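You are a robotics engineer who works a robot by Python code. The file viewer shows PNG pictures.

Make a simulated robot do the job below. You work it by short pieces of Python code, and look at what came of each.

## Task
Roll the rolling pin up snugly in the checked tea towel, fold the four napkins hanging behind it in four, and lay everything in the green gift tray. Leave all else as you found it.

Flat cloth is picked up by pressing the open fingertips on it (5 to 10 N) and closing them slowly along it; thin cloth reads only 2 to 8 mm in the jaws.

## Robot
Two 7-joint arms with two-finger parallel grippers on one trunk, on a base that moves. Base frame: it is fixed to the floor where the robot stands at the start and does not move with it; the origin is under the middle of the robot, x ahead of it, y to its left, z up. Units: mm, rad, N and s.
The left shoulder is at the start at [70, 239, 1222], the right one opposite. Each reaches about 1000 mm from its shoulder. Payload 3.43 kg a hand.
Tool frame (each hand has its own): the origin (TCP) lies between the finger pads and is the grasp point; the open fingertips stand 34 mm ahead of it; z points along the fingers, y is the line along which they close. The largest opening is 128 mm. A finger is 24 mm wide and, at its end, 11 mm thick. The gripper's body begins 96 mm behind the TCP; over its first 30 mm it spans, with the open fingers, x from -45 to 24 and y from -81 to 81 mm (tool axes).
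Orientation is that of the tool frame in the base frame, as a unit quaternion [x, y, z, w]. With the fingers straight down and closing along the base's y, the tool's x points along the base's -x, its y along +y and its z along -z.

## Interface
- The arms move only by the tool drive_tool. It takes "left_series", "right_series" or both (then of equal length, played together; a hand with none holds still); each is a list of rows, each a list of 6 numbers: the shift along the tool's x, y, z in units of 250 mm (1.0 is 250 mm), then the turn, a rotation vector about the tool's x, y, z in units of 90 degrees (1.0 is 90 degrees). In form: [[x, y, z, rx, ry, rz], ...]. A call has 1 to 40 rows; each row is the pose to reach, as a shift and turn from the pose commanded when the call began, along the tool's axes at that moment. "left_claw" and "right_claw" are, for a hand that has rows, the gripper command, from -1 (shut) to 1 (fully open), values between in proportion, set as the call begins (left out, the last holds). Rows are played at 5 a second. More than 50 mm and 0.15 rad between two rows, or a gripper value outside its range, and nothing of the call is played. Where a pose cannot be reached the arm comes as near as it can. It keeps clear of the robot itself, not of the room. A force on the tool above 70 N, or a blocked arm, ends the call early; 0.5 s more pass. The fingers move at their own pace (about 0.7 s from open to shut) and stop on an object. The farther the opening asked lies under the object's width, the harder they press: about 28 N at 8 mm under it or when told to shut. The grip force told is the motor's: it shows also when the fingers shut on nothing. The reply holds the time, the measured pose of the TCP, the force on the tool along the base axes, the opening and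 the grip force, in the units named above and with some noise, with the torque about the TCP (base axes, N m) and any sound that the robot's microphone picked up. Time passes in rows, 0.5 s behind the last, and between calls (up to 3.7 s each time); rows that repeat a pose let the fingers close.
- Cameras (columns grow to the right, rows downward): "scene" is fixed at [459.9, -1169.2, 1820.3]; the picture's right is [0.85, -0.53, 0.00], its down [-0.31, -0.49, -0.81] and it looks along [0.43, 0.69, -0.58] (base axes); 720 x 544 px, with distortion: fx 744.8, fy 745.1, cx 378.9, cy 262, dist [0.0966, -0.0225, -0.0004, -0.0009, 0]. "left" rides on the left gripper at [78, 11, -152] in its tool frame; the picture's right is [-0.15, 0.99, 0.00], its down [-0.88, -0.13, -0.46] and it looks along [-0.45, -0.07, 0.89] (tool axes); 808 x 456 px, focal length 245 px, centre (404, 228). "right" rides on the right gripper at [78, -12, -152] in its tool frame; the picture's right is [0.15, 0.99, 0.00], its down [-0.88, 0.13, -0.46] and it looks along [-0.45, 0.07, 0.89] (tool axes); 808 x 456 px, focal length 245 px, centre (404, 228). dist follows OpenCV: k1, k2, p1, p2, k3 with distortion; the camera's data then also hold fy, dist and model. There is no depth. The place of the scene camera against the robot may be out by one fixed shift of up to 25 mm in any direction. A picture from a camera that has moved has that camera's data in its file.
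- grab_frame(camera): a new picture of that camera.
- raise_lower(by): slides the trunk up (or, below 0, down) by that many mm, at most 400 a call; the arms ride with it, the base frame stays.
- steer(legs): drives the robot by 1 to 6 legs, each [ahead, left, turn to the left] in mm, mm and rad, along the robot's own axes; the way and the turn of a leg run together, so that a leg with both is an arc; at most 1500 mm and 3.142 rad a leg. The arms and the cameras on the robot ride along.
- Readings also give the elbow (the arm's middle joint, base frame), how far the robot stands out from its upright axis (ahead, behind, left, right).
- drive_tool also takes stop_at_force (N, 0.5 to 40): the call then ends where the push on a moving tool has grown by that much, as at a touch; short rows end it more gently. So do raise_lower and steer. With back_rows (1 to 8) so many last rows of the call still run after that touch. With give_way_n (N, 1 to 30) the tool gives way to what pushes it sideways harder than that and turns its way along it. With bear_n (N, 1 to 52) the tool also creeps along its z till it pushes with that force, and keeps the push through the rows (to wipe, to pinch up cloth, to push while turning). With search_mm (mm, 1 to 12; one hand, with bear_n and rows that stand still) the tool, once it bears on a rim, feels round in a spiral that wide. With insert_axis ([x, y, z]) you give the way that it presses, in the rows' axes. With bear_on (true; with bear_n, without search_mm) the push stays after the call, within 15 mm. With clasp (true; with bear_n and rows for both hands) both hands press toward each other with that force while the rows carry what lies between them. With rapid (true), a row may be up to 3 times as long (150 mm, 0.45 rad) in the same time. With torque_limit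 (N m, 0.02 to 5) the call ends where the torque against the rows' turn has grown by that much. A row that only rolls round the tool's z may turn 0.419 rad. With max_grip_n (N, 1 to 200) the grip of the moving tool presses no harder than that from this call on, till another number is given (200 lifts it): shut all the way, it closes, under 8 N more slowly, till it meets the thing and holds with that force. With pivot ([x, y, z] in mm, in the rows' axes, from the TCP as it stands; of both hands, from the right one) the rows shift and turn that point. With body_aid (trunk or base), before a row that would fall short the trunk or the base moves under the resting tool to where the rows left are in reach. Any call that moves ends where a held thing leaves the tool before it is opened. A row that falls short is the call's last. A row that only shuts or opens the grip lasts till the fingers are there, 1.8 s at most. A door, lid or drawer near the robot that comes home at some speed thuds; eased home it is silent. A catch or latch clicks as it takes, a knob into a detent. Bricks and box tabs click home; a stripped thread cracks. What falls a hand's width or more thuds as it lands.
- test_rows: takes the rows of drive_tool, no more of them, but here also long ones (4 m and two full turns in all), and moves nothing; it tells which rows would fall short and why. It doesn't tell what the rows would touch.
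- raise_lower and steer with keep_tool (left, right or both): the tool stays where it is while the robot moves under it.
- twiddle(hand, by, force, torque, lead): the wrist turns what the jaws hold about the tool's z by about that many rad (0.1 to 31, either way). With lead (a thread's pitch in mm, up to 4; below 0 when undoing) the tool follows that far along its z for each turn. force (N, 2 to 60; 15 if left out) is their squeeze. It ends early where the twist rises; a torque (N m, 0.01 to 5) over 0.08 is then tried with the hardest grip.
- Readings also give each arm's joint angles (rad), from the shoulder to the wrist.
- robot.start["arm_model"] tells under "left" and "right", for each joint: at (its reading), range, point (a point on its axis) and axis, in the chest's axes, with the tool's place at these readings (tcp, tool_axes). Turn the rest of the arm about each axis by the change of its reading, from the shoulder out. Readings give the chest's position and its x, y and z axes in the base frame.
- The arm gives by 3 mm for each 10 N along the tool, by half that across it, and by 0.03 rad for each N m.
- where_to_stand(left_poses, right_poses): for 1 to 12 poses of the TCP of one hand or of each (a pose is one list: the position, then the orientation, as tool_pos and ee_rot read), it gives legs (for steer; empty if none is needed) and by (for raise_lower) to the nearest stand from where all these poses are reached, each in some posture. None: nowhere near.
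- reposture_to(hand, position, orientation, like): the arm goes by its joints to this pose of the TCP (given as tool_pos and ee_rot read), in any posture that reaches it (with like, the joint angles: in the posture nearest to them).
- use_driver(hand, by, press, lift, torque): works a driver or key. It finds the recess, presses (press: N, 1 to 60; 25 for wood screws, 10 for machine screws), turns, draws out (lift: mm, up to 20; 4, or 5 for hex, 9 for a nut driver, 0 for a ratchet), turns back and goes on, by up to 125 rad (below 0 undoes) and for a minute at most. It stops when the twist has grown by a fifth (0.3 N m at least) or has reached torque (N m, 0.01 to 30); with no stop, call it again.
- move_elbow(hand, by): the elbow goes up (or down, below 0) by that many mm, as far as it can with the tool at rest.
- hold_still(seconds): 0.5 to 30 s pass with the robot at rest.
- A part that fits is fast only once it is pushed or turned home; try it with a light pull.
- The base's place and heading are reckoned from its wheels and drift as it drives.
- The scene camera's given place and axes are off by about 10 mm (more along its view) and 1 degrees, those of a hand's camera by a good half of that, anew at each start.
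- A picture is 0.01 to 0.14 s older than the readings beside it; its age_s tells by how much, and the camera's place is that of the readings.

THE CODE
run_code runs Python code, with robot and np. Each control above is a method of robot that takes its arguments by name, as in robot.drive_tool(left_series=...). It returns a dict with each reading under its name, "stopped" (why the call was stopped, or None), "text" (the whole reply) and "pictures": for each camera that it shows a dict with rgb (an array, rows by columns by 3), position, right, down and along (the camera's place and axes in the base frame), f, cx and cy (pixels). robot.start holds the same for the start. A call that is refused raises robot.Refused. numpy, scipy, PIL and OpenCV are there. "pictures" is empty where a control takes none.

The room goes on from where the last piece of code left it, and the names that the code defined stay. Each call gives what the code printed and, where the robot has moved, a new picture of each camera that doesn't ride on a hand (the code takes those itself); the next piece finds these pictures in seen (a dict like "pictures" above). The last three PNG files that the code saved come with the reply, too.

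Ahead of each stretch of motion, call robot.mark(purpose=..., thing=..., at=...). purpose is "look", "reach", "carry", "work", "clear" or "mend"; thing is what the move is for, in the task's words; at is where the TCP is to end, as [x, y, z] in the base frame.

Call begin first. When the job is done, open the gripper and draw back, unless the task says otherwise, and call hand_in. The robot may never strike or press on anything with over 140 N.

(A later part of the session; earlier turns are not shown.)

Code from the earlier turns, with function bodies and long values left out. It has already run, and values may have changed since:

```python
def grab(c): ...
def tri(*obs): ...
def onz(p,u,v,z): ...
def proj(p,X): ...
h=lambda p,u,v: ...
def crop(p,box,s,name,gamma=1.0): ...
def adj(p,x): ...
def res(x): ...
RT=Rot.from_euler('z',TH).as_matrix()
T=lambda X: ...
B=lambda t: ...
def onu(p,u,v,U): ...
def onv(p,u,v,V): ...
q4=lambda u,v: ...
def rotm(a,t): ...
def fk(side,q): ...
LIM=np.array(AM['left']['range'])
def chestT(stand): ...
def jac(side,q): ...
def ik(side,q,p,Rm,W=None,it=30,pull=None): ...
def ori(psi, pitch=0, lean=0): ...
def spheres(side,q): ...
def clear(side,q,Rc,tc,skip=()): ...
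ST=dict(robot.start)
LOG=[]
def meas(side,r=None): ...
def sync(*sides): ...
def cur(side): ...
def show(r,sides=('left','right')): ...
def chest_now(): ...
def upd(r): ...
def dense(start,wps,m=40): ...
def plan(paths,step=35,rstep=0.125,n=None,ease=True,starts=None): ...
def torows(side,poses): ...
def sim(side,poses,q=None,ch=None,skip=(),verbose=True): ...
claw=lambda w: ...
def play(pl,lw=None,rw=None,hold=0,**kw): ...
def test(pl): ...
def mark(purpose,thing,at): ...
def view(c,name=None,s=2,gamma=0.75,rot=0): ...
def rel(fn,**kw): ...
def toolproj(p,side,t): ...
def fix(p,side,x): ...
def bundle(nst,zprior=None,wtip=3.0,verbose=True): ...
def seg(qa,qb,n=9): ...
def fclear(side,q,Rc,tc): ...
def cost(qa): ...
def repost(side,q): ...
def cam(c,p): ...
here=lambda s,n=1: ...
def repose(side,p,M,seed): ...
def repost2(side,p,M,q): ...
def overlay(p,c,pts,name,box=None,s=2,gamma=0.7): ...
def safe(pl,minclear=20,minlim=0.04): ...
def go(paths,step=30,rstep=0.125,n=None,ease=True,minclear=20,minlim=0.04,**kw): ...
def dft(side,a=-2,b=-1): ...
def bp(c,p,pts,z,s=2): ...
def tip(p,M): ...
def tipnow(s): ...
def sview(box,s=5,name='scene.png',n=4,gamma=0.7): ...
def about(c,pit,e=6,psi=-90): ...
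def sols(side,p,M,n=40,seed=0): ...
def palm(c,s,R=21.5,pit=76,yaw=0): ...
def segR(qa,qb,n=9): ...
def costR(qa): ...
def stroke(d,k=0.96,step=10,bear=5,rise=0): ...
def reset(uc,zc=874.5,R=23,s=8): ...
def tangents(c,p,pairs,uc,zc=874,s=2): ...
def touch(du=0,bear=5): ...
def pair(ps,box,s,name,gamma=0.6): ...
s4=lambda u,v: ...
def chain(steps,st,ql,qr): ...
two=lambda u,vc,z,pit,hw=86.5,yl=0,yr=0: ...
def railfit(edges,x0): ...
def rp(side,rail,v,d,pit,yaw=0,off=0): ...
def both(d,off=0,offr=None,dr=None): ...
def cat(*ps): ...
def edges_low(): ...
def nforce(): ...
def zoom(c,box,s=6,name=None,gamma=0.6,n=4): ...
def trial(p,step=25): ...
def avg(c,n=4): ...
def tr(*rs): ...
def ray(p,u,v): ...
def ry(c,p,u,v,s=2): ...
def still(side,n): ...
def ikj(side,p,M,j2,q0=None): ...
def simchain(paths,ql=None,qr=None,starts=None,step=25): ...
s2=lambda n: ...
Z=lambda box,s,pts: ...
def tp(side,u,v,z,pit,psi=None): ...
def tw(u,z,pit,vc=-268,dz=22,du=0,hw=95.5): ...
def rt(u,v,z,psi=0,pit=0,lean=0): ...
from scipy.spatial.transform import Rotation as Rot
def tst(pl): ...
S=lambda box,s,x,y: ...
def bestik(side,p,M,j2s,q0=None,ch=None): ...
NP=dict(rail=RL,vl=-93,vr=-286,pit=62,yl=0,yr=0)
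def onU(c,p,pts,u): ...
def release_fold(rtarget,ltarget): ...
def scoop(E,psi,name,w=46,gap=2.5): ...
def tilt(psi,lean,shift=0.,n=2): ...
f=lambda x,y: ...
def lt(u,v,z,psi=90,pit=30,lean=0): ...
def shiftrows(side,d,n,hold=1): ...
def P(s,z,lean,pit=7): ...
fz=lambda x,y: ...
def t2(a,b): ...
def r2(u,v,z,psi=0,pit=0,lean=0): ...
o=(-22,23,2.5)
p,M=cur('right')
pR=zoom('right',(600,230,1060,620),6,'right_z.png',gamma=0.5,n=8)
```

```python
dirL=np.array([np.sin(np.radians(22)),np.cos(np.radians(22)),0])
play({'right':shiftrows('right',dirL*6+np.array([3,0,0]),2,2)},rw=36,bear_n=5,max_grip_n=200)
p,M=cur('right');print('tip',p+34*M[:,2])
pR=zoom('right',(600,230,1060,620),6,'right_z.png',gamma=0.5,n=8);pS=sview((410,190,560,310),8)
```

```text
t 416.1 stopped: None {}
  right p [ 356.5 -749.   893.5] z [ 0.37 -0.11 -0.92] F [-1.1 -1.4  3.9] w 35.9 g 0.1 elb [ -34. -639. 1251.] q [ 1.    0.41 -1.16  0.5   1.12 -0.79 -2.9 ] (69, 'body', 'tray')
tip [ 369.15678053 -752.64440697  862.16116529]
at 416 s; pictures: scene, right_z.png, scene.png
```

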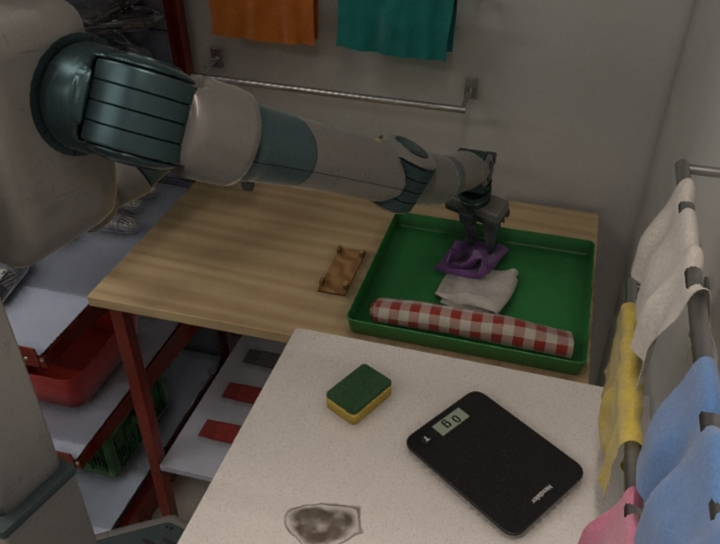

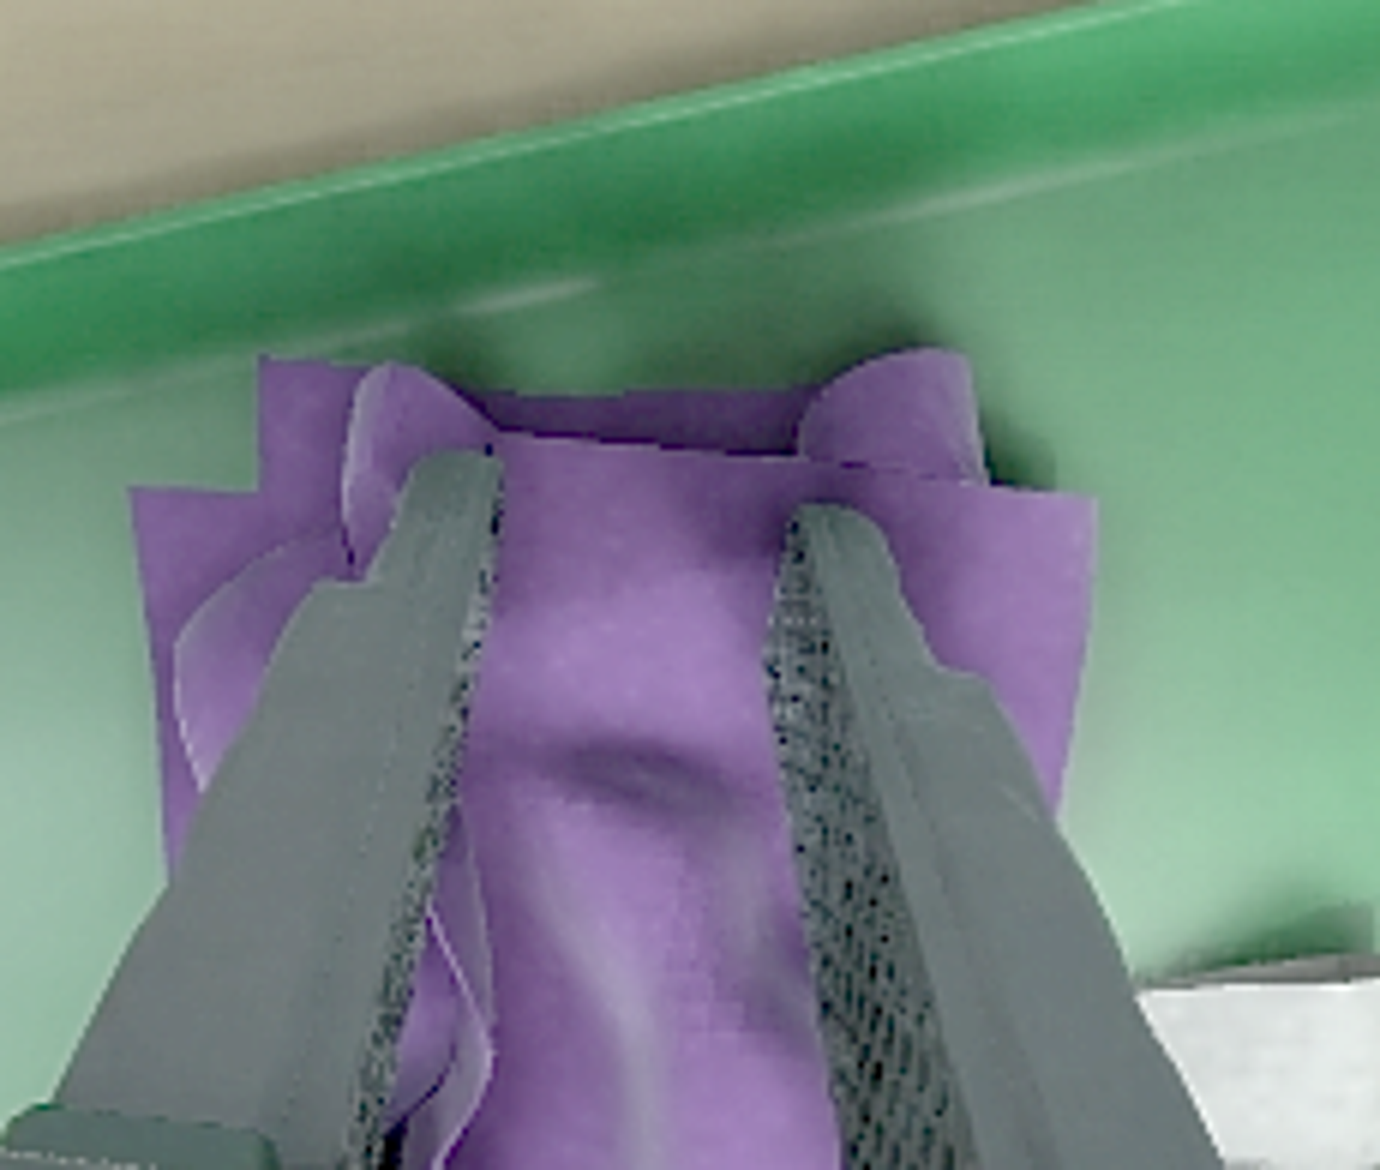

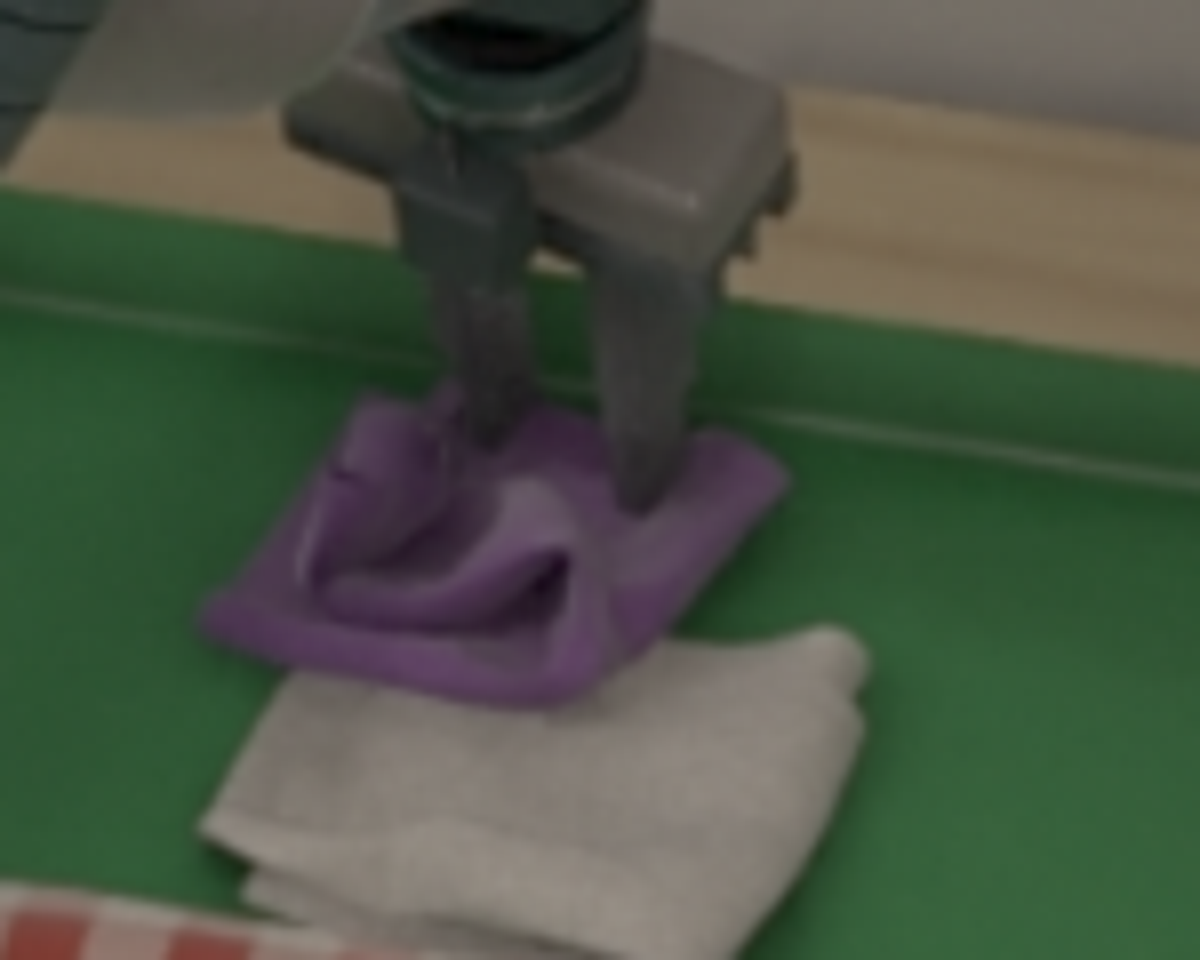

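```python
play({'right':shiftrows('right',dirL*5+np.array([-3,0,0]),2,2)},rw=60,bear_n=5)
p,M=cur('right');print('tip',p+34*M[:,2])
pR=zoom('right',(600,230,1060,620),6,'right_z.png',gamma=0.5,n=8);pS=sview((410,190,560,310),8)
```

```text
t 417.1 stopped: None {}
  right p [ 356.2 -744.3  893.5] z [ 0.37 -0.11 -0.92] F [ 0.6 -1.9  6.1] w 59.9 g 0.1 elb [ -36. -642. 1249.] q [ 1.    0.42 -1.17  0.53  1.1  -0.8  -2.86] (69, 'body', 'tray')
tip [ 368.91772862 -748.09592849  862.19696031]
at 417 s; pictures: scene, right_z.png, scene.png
```

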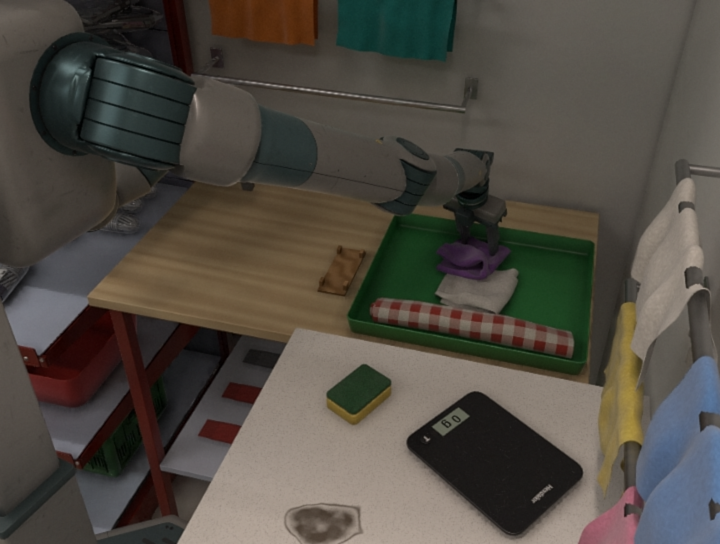

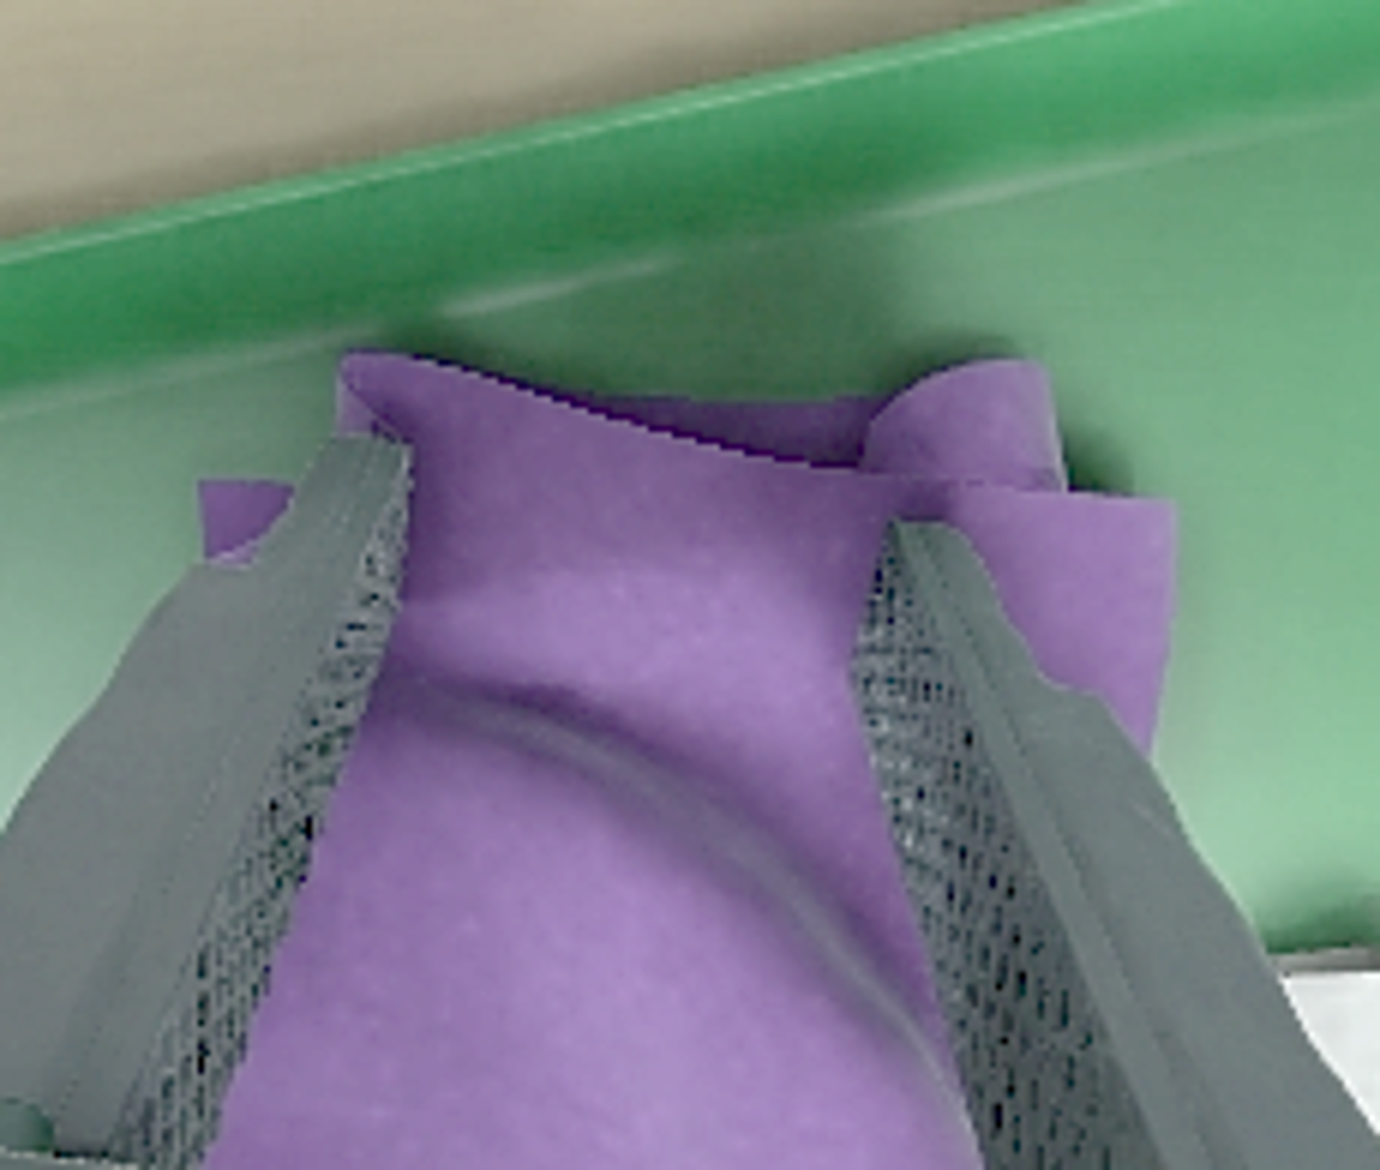

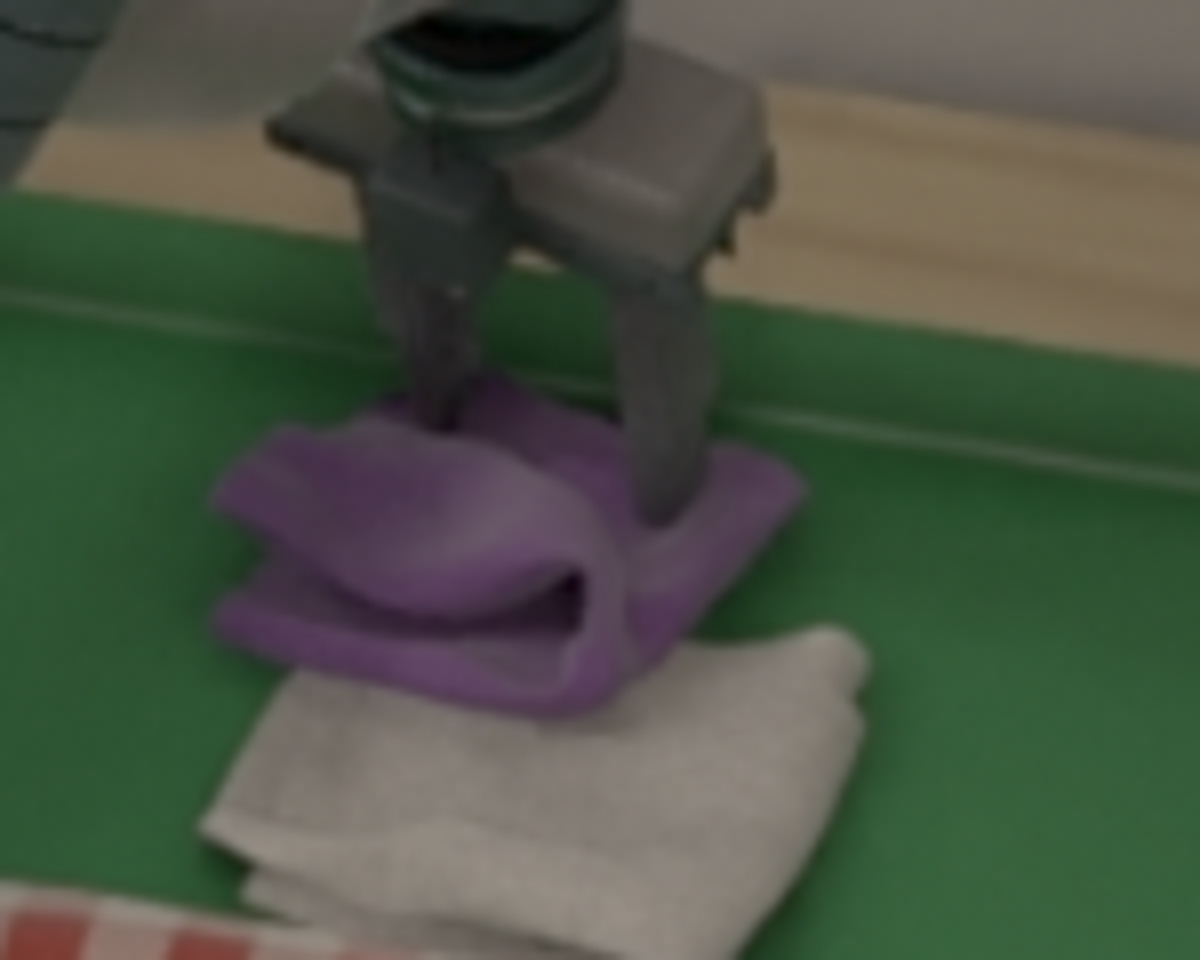

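```python
play({'right':shiftrows('right',dirL*4,2,2)},rw=76,bear_n=5)
mark('clear','purple napkin',(340,-742,950))
go({'right':[r2(366,-743,890,-22,23,0),r2(356,-745,925,-18,18,-6)]},step=14,minclear=10,minlim=0)
pR=view('right');pS=sview((410,190,560,310),8)
```

```text
t 418.1 stopped: None {}
  right p [ 357.2 -740.5  893.5] z [ 0.37 -0.12 -0.92] F [-0.3 -2.3  6. ] w 76.1 g 0.0 elb [ -37. -642. 1249.] q [ 1.    0.42 -1.18  0.55  1.08 -0.8  -2.84] (68, 'body', 'tray')
 sim right 6 q [ 1.08  0.48 -1.26  0.75  0.99 -1.05 -2.7 ] elb [ -36. -667. 1281.] err 0.0 lim 0.16 (71, 'body', 'tray')
t 419.9 stopped: None {}
  right p [ 345.8 -738.3  954.8] z [ 0.26 -0.18 -0.95] F [-0.1 -0.4 -0.2] w 76.0 g 0.0 elb [ -44. -676. 1279.] q [ 1.07  0.51 -1.24  0.8   0.99 -1.06 -2.68] (100, 'cam', 'napk')
at 420 s; pictures: scene, right.png, scene.png
```

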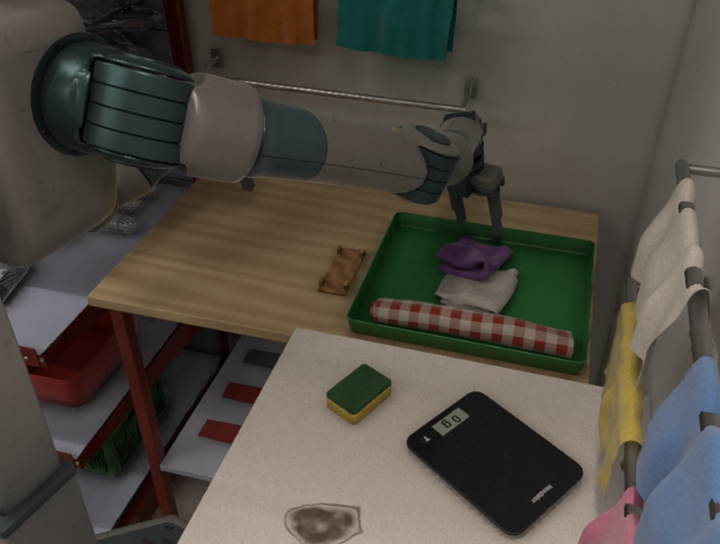

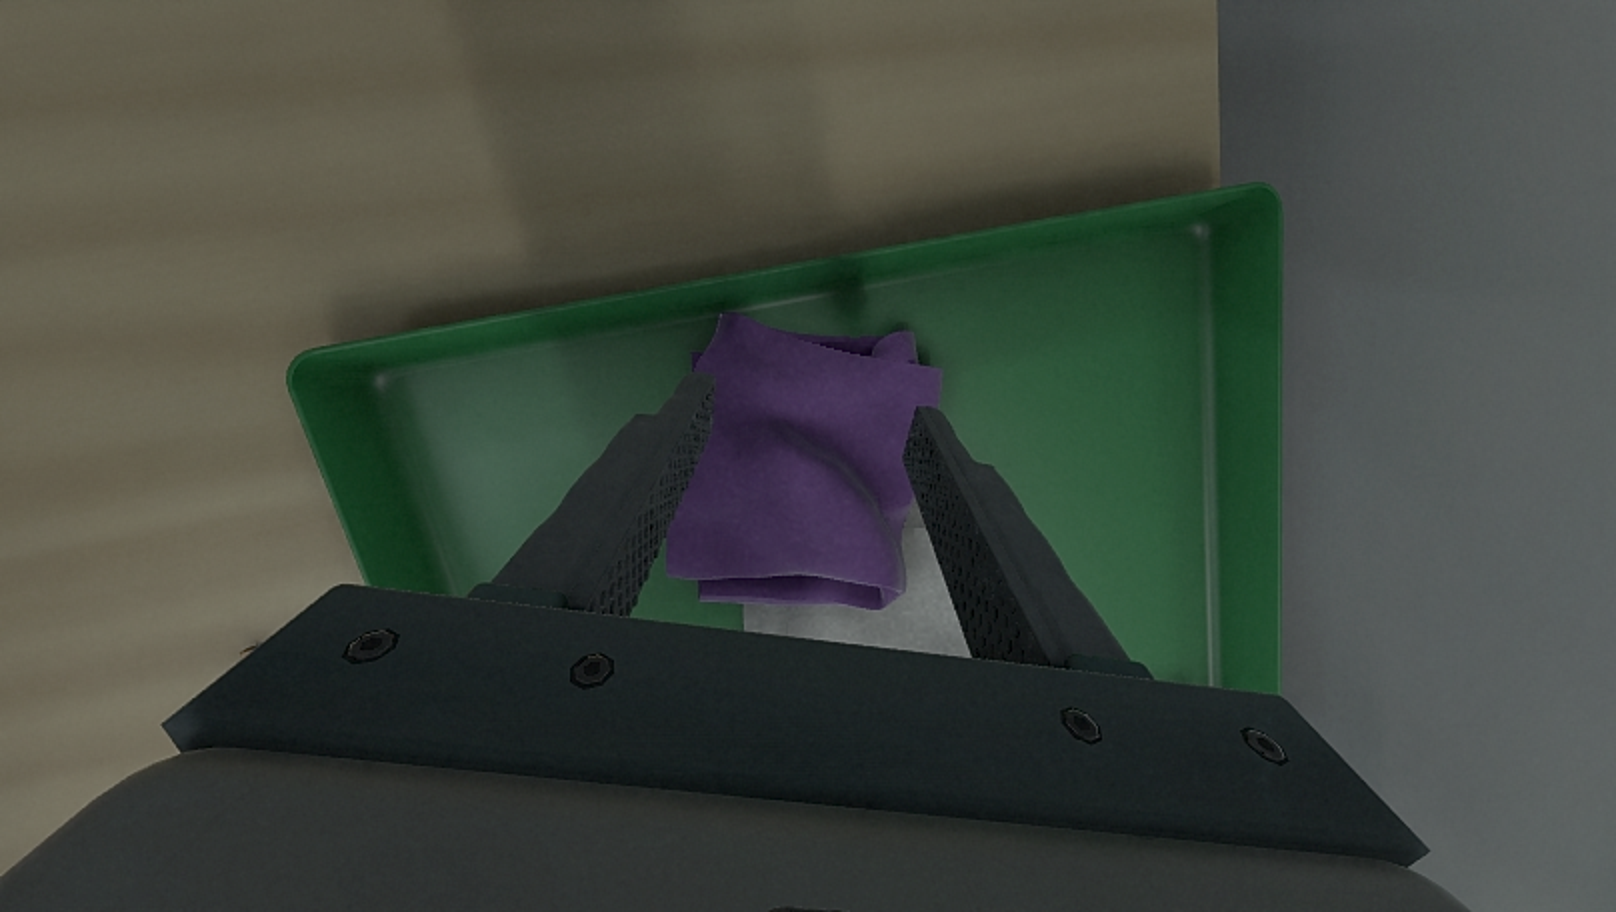

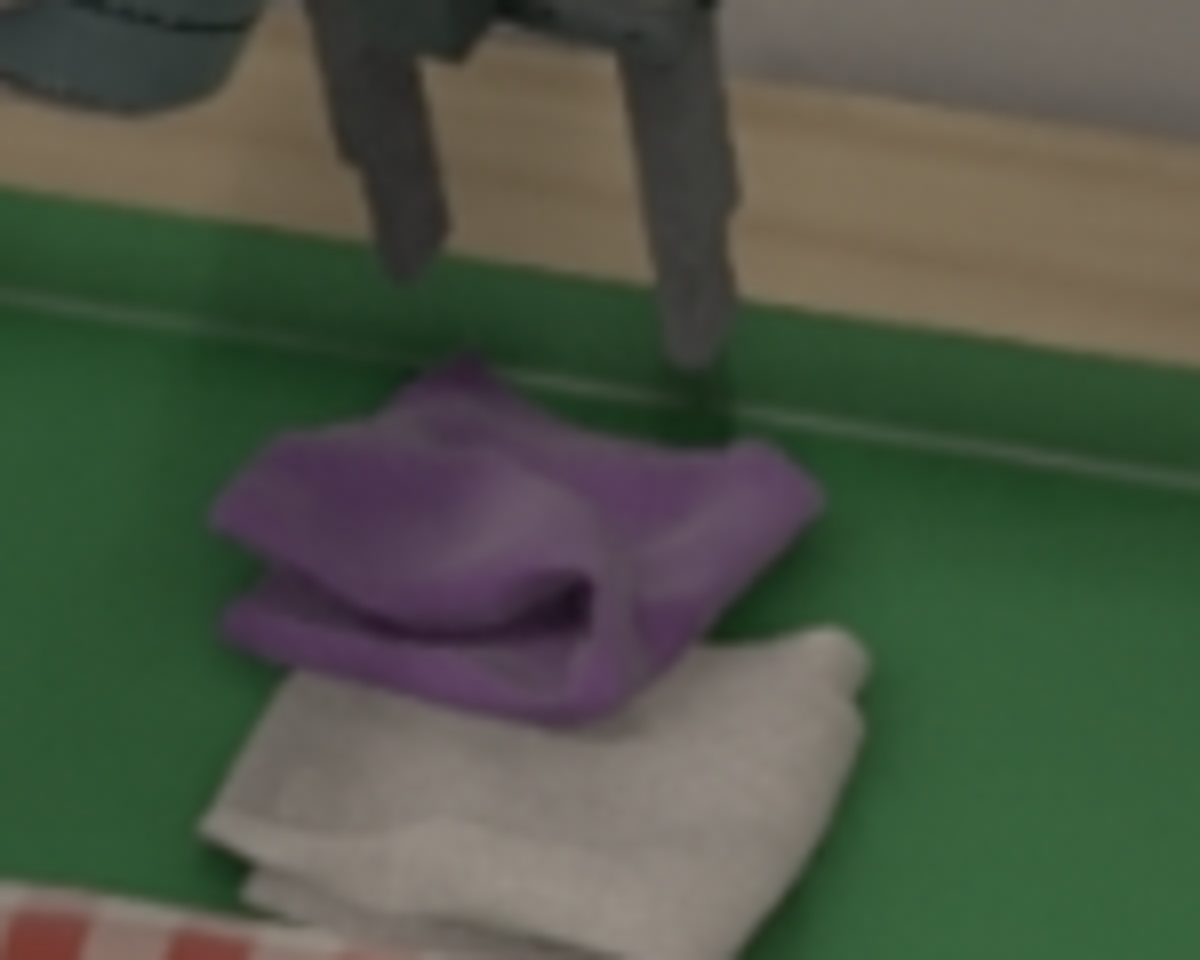

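```python
bs=(410,190,560,310)
def t2(a,b): return tr(ry('right',pR,*a),ry('scene',pS,*S(bs,8,*b),s=1))
print('C',t2((724,313),(470,352)));print('flap near corner',t2((668,574),(212,515)));print('tail near corner',t2((700,598),(222,632)))
print('loop top',t2((880,588),(580,575)),'loop bottom',t2((880,608),(600,715)),'flap near mid',t2((780,573),(430,625)));print('fold far',t2((941,370),(822,495)))
print('A',bp('right',pR,[(692,353)],858))
pZ=zoom('right',(640,290,980,640),8,'right_z.png',gamma=0.5,n=12)
```

```text
C (array([ 406.4, -717.2,  865.1]), [1.4, 1.4])
flap near corner (array([ 289.2, -664.2,  878.7]), [0.3, 0.3])
tail near corner (array([ 264.2, -672.6,  859. ]), [0.1, 0.1])
loop top (array([ 264.5, -765.1,  895.8]), [1.2, 1.2]) loop bottom (array([ 239.5, -772.2,  869.5]), [5.4, 5.4]) flap near mid (array([ 271.6, -722.6,  866.9]), [4.9, 4.9])
fold far (array([ 359. , -820.8,  867.1]), [0.5, 0.5])
A [[ 391.5 -698.7  858. ]]
at 420 s; pictures: right_z.png
```

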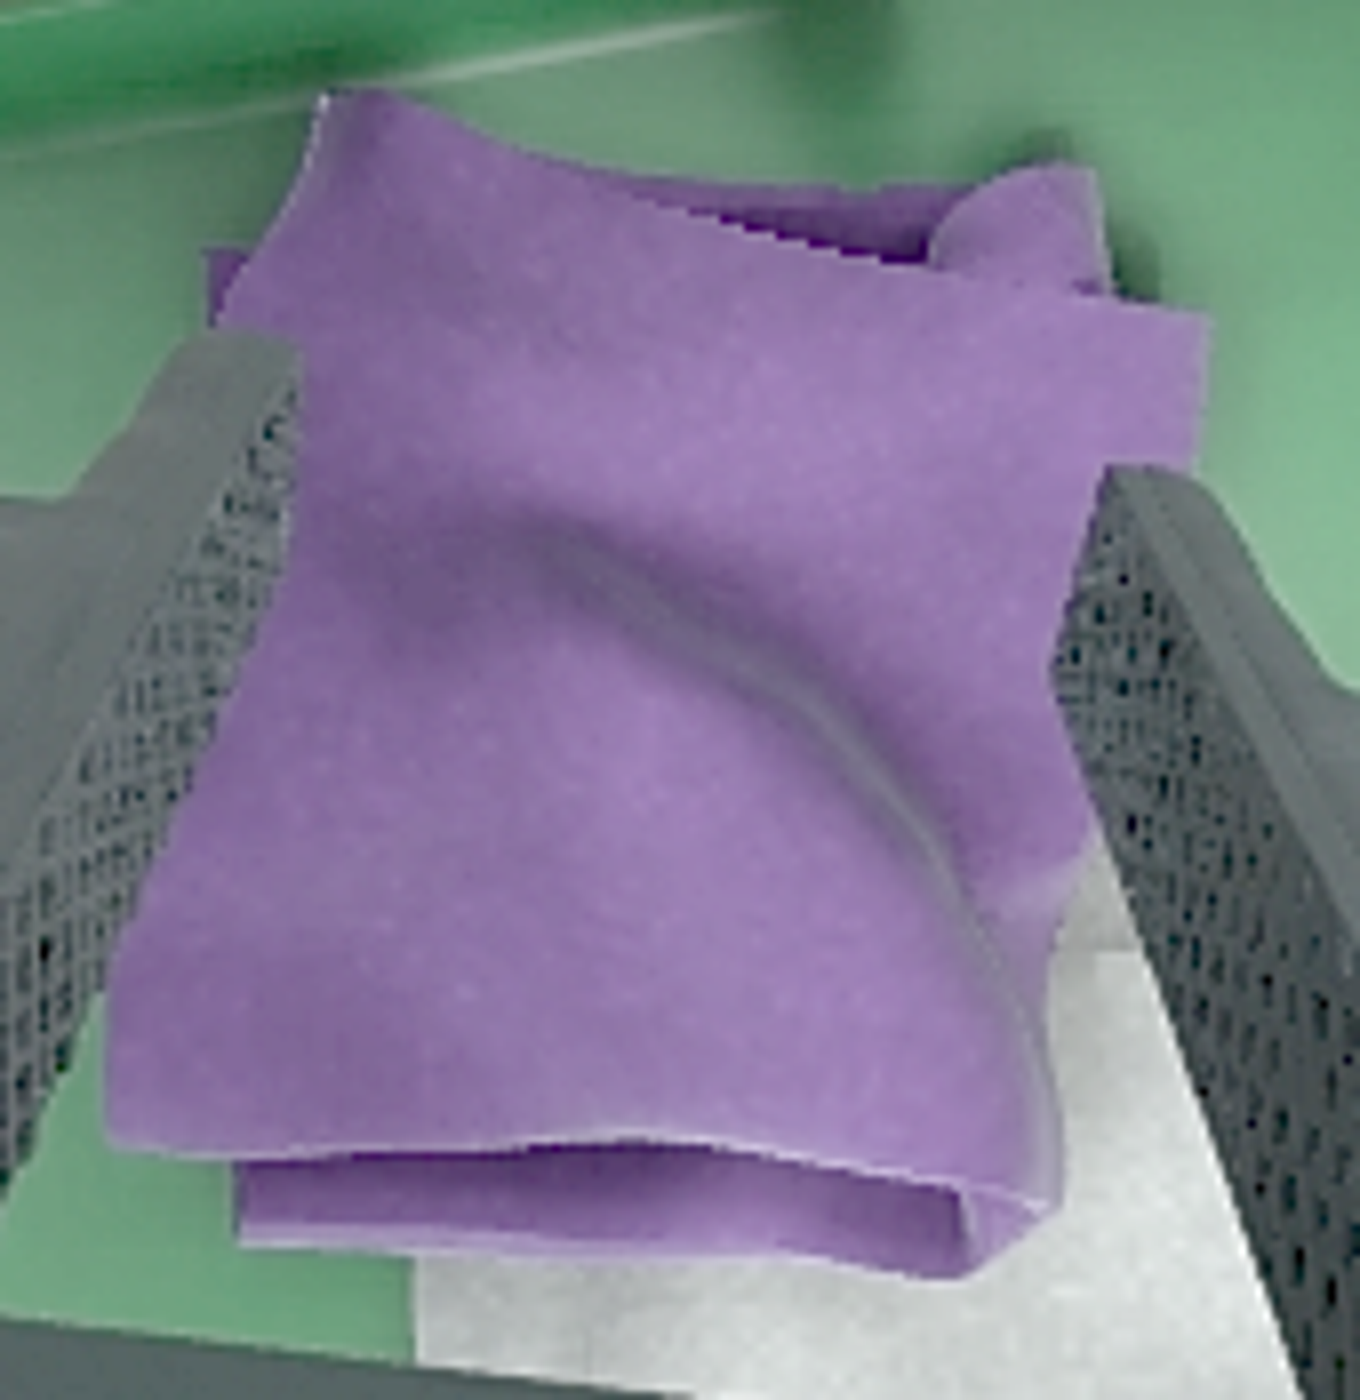

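```python
mark('work','purple napkin',(286,-735,898))
o=(-18,10,-1)
go({'right':[r2(320,-730,925,-18,14,-3),r2(294,-727,908,*o),r2(291,-736,870,*o)]},step=14,rw=50,minclear=10,minlim=0)
play(still('right',4),bear_n=4)
mark('clear','purple napkin',(290,-715,985))
go({'right':[r2(290,-736,905,*o),r2(298,-712,950,-20,18,-4)]},step=16,minclear=10,minlim=0)
pR=view('right');pS=sview((410,190,560,310),8)
print(NP);print(ST['left_joint angles'],ST['right_joint angles'],LIM)
```

```text
sim right 9 q [ 0.98  0.54 -1.22  0.79  1.11 -1.08 -2.8 ] elb [ -67. -685. 1255.] err 0.0 lim 0.2 (85, 'body', 'tray')
t 422.6 stopped: None {}
  right p [ 284.  -732.7  901. ] z [ 0.16 -0.06 -0.98] F [-0.3 -0.4  0.9] w 49.9 g 0.0 elb [ -76. -691. 1253.] q [ 0.97  0.56 -1.2   0.83  1.11 -1.09 -2.79] (87, 'body', 'tray')
t 423.8 stopped: None {}
  right p [ 285.3 -732.   898.7] z [ 0.16 -0.06 -0.98] F [0.1 0.  1. ] w 49.9 g 0.0 elb [ -74. -687. 1253.] q [ 0.97  0.55 -1.2   0.82  1.11 -1.09 -2.8 ] (85, 'body', 'tray')
 sim right 7 q [ 1.01  0.68 -1.23  1.22  0.91 -1.19 -2.43] elb [ -98. -728. 1278.] err 0.0 lim 0.2 (88, 'body', 'tray')
t 425.7 stopped: None {}
  right p [ 288.6 -706.1  982.7] z [ 0.26 -0.17 -0.95] F [ 0.6 -0.7  0.3] w 49.9 g 0.1 elb [-102. -730. 1278.] q [ 1.    0.69 -1.22  1.25  0.9  -1.21 -2.42] (107, 'up', 'rwall')
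{'rail': (504.7, 1121.0), 'vl': -93, 'vr': -286, 'pit': 62, 'yl': 0, 'yr': 0}
[0.494, -0.103, -0.192, 1.407, -0.145, -1.592, -1.157] [0.998, 0.686, -1.22, 1.253, 0.901, -1.206, -2.416] [[-1.15192  2.96706]
 [-0.40143  2.56563]
 [-2.56563  2.56563]
 [ 0.03491  2.51327]
 [-2.86234  2.86234]
 [-2.00713  2.00713]
 [-3.00197  3.00197]]
at 426 s; pictures: scene, right.png, scene.png
```

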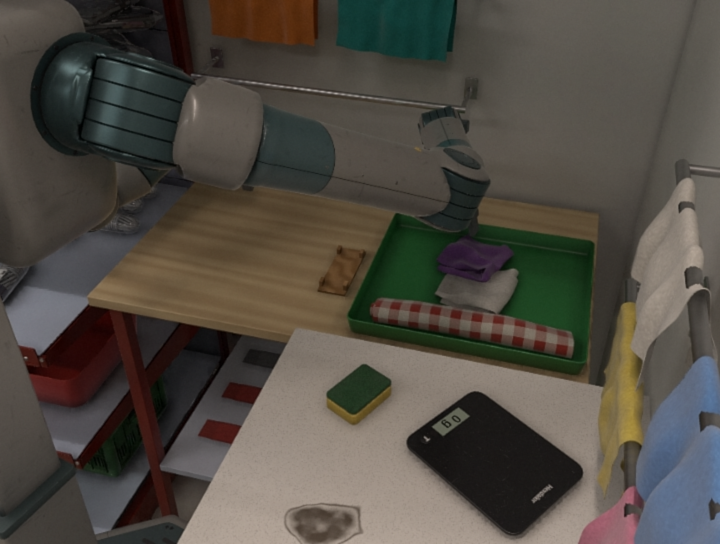

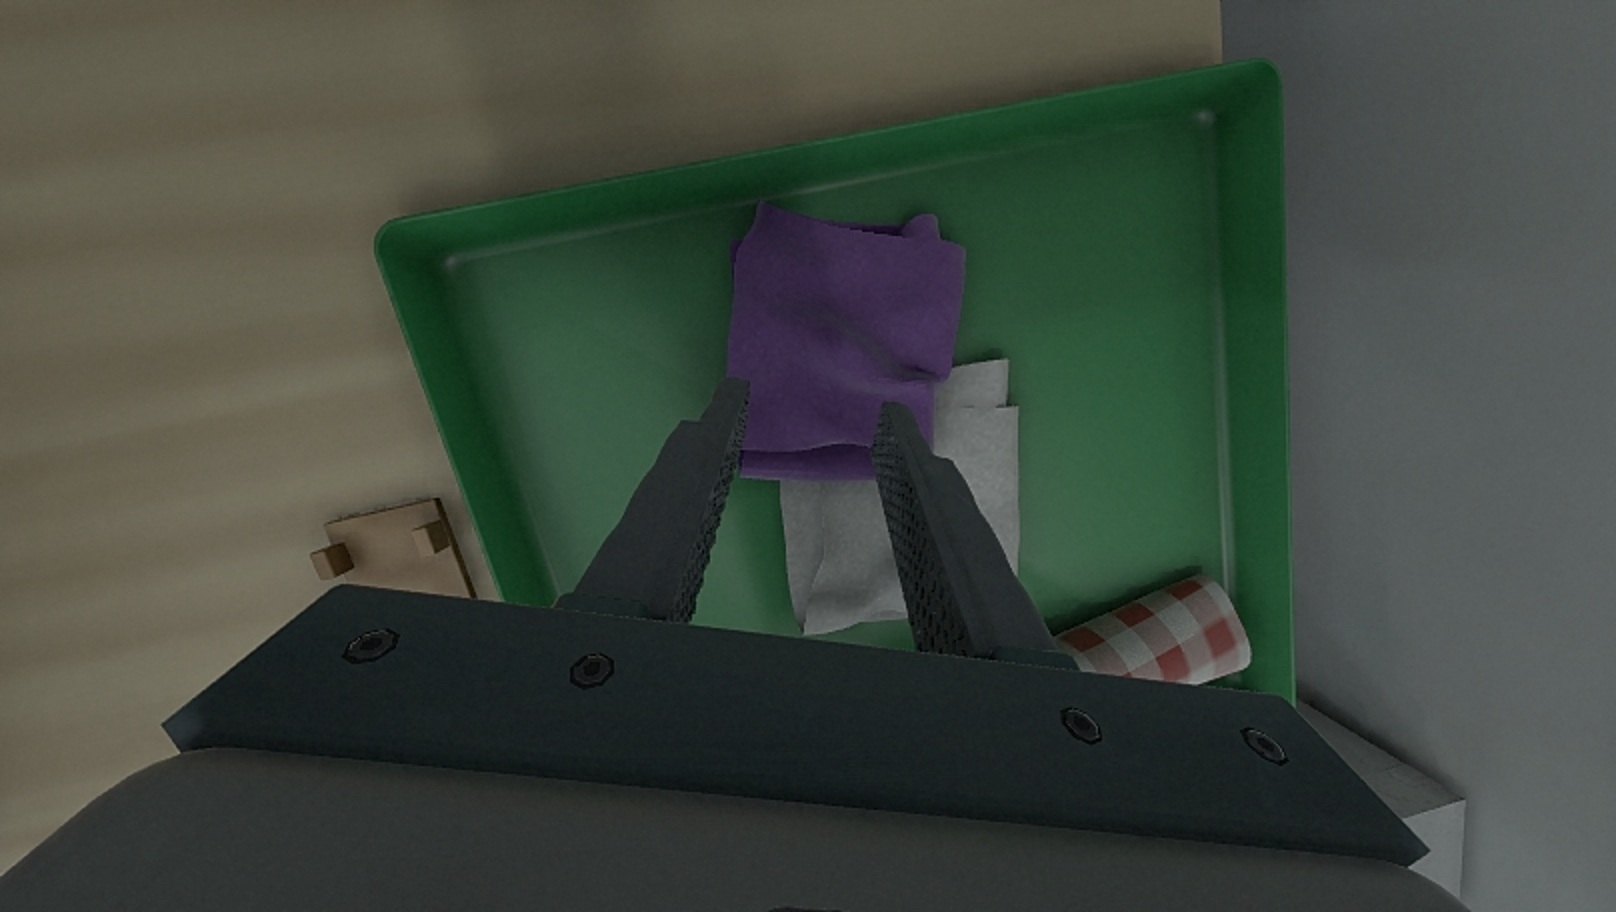

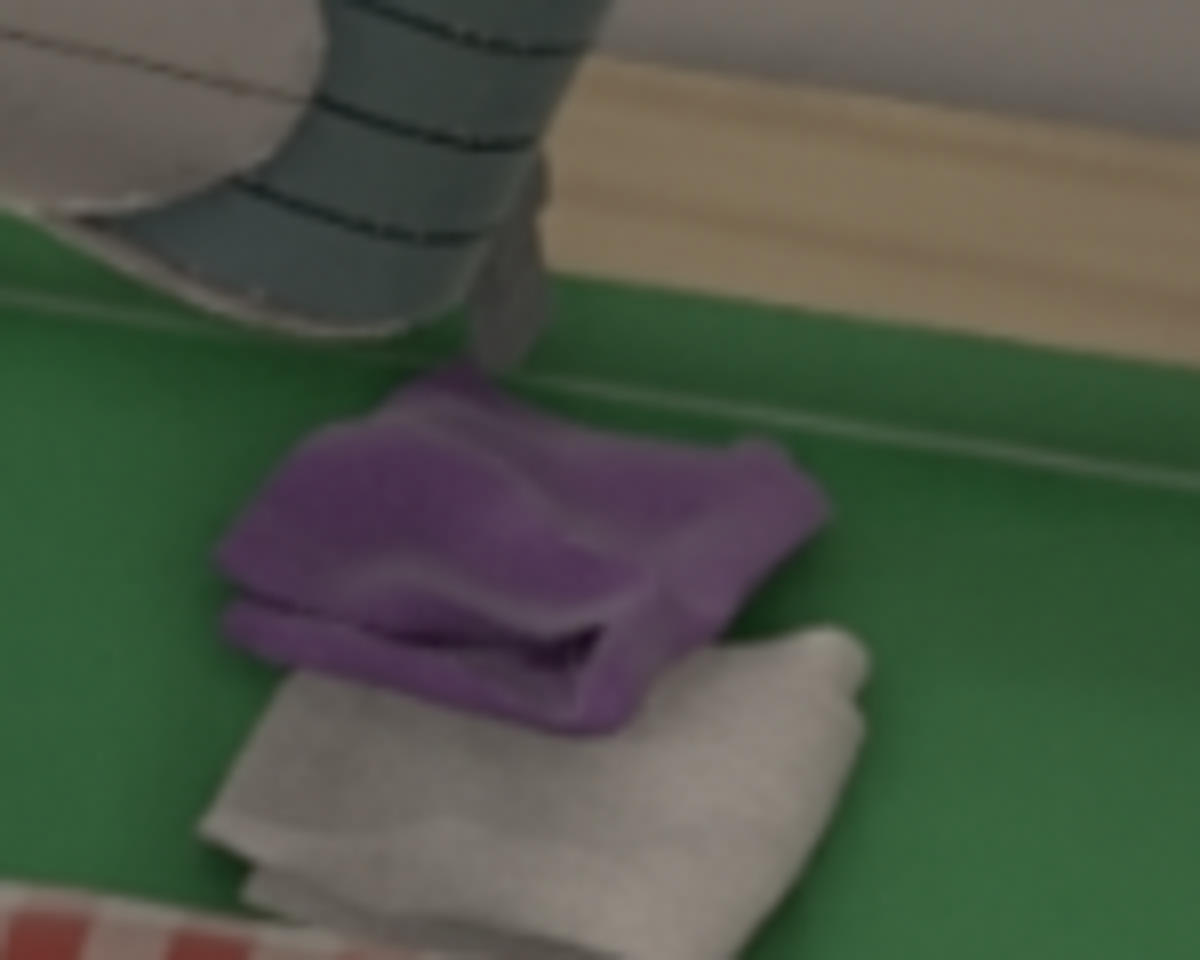

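```python
for i in list(range(55,64))+list(range(102,110)):
    L=LOG[i];o=[]
    for s in ('left','right'):
        p=T(L[s+'_tool_pos']);M=RT.T@Rot.from_quat(L[s+'_ee_rot']).as_matrix();o.append(((p+34*M[:,2]).round(0).tolist(),M[:,2].round(2).tolist(),L[s+'_width'],np.round(L[s+'_joint angles'],2).tolist()))
    print(i,o[0],'\n   ',o[1])
pS=sview((180,0,500,130),4,n=6);pL=view('left')
```

```text
55 ([518.0, -409.0, 1111.0], [0.88, -0.14, -0.46], 23.2, [0.78, -0.21, -0.56, 1.07, -0.48, -0.99, -0.68]) 
    ([518.0, -578.0, 1111.0], [0.89, 0.0, -0.46], 21.6, [0.74, 0.19, -0.29, 1.2, 0.38, -0.78, -1.6])
56 ([513.0, -408.0, 1116.0], [0.88, -0.14, -0.46], 18.1, [0.77, -0.21, -0.56, 1.11, -0.47, -1.01, -0.7]) 
    ([513.0, -578.0, 1116.0], [0.89, 0.0, -0.46], 18.2, [0.72, 0.19, -0.29, 1.24, 0.37, -0.8, -1.59])
57 ([513.0, -408.0, 1116.0], [0.87, -0.14, -0.47], 18.1, [0.77, -0.21, -0.56, 1.11, -0.46, -1.02, -0.7]) 
    ([512.0, -578.0, 1116.0], [0.89, 0.0, -0.46], 18.2, [0.73, 0.19, -0.29, 1.24, 0.37, -0.81, -1.59])
58 ([506.0, -409.0, 1120.0], [0.87, -0.14, -0.47], 18.0, [0.76, -0.21, -0.56, 1.15, -0.46, -1.04, -0.71]) 
    ([506.0, -578.0, 1119.0], [0.89, 0.0, -0.46], 18.1, [0.71, 0.19, -0.27, 1.28, 0.36, -0.84, -1.59])
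59 ([498.0, -408.0, 1125.0], [0.87, -0.14, -0.47], 12.1, [0.75, -0.21, -0.56, 1.18, -0.46, -1.07, -0.72]) 
    ([497.0, -578.0, 1127.0], [0.89, -0.0, -0.47], 2.2, [0.7, 0.2, -0.27, 1.32, 0.36, -0.86, -1.58])
60 ([492.0, -409.0, 1128.0], [0.87, -0.14, -0.47], 12.1, [0.74, -0.21, -0.56, 1.21, -0.46, -1.09, -0.73]) 
    ([492.0, -578.0, 1127.0], [0.88, 0.0, -0.47], 2.2, [0.69, 0.21, -0.27, 1.35, 0.36, -0.88, -1.57])
61 ([350.0, -376.0, 1161.0], [0.84, -0.09, -0.53], 11.4, [0.56, -0.18, -0.7, 1.73, -0.5, -1.54, -0.8]) 
    ([349.0, -546.0, 1160.0], [0.85, 0.0, -0.52], 2.2, [0.47, 0.29, -0.23, 1.92, 0.32, -1.28, -1.44])
62 ([239.0, -212.0, 1005.0], [0.58, 0.09, -0.81], 11.0, [0.26, -0.02, -0.59, 1.98, -0.4, -1.81, -0.88]) 
    ([240.0, -381.0, 1004.0], [0.59, -0.0, -0.81], 2.2, [0.29, 0.09, -0.48, 1.98, 0.04, -1.58, -1.27])
63 ([70.0, -169.0, 866.0], [0.69, 0.03, -0.72], 11.0, [-0.23, 0.17, -0.78, 2.01, -0.71, -1.35, -0.52]) 
    ([72.0, -339.0, 863.0], [0.7, 0.0, -0.72], 2.2, [-0.24, 0.21, -0.6, 2.03, -0.3, -1.01, -1.09])
102 ([452.0, -92.0, 1148.0], [0.88, 0.0, -0.47], 40.0, [0.39, -0.17, 0.07, 1.92, -0.3, -1.21, -1.52]) 
    ([452.0, -285.0, 1149.0], [0.88, 0.0, -0.47], 39.7, [0.67, -0.04, -0.7, 1.56, -0.13, -1.15, -1.0])
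103 ([515.0, -93.0, 1116.0], [0.88, -0.0, -0.47], 40.0, [0.47, -0.13, 0.09, 1.67, -0.29, -1.05, -1.46]) 
    ([515.0, -286.0, 1115.0], [0.88, 0.0, -0.47], 39.7, [0.76, -0.09, -0.69, 1.24, -0.13, -0.93, -0.97])
104 ([515.0, -93.0, 1116.0], [0.88, -0.0, -0.47], 18.2, [0.47, -0.13, 0.09, 1.67, -0.29, -1.05, -1.46]) 
    ([514.0, -287.0, 1116.0], [0.88, 0.0, -0.47], 18.2, [0.76, -0.09, -0.69, 1.24, -0.13, -0.94, -0.97])
105 ([492.0, -92.0, 1128.0], [0.88, -0.0, -0.47], 2.3, [0.44, -0.14, 0.09, 1.77, -0.29, -1.1, -1.49]) 
    ([491.0, -286.0, 1128.0], [0.88, 0.0, -0.47], 2.2, [0.72, -0.08, -0.68, 1.37, -0.13, -1.02, -1.0])
106 ([352.0, -142.0, 1150.0], [0.85, 0.0, -0.53], 2.3, [0.27, -0.14, -0.2, 2.15, -0.43, -1.46, -1.33]) 
    ([351.0, -338.0, 1150.0], [0.85, 0.0, -0.53], 2.2, [0.54, 0.11, -0.66, 1.94, -0.05, -1.38, -1.05])
107 ([71.0, -170.0, 863.0], [0.7, -0.0, -0.72], 2.3, [-0.44, -0.1, -0.44, 2.02, -0.74, -1.01, -0.88]) 
    ([69.0, -367.0, 863.0], [0.69, 0.0, -0.72], 2.2, [-0.14, 0.38, -0.73, 2.05, -0.27, -1.05, -0.9])
108 ([50.0, -170.0, 881.0], [0.7, -0.0, -0.72], 16.3, [-0.48, -0.1, -0.49, 2.08, -0.76, -1.05, -0.87]) 
    ([47.0, -367.0, 882.0], [0.69, 0.0, -0.72], 16.1, [-0.18, 0.4, -0.73, 2.13, -0.28, -1.09, -0.9])
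109 ([150.0, -145.0, 945.0], [0.57, -0.0, -0.82], 40.3, [-0.16, -0.11, -0.32, 2.2, -0.42, -1.52, -1.18]) 
    ([126.0, -377.0, 893.0], [0.0, 0.0, -1.0], 44.2, [0.65, 0.39, -1.09, 1.73, 0.75, -1.7, -2.3])
at 426 s; pictures: scene.png, left.png
```

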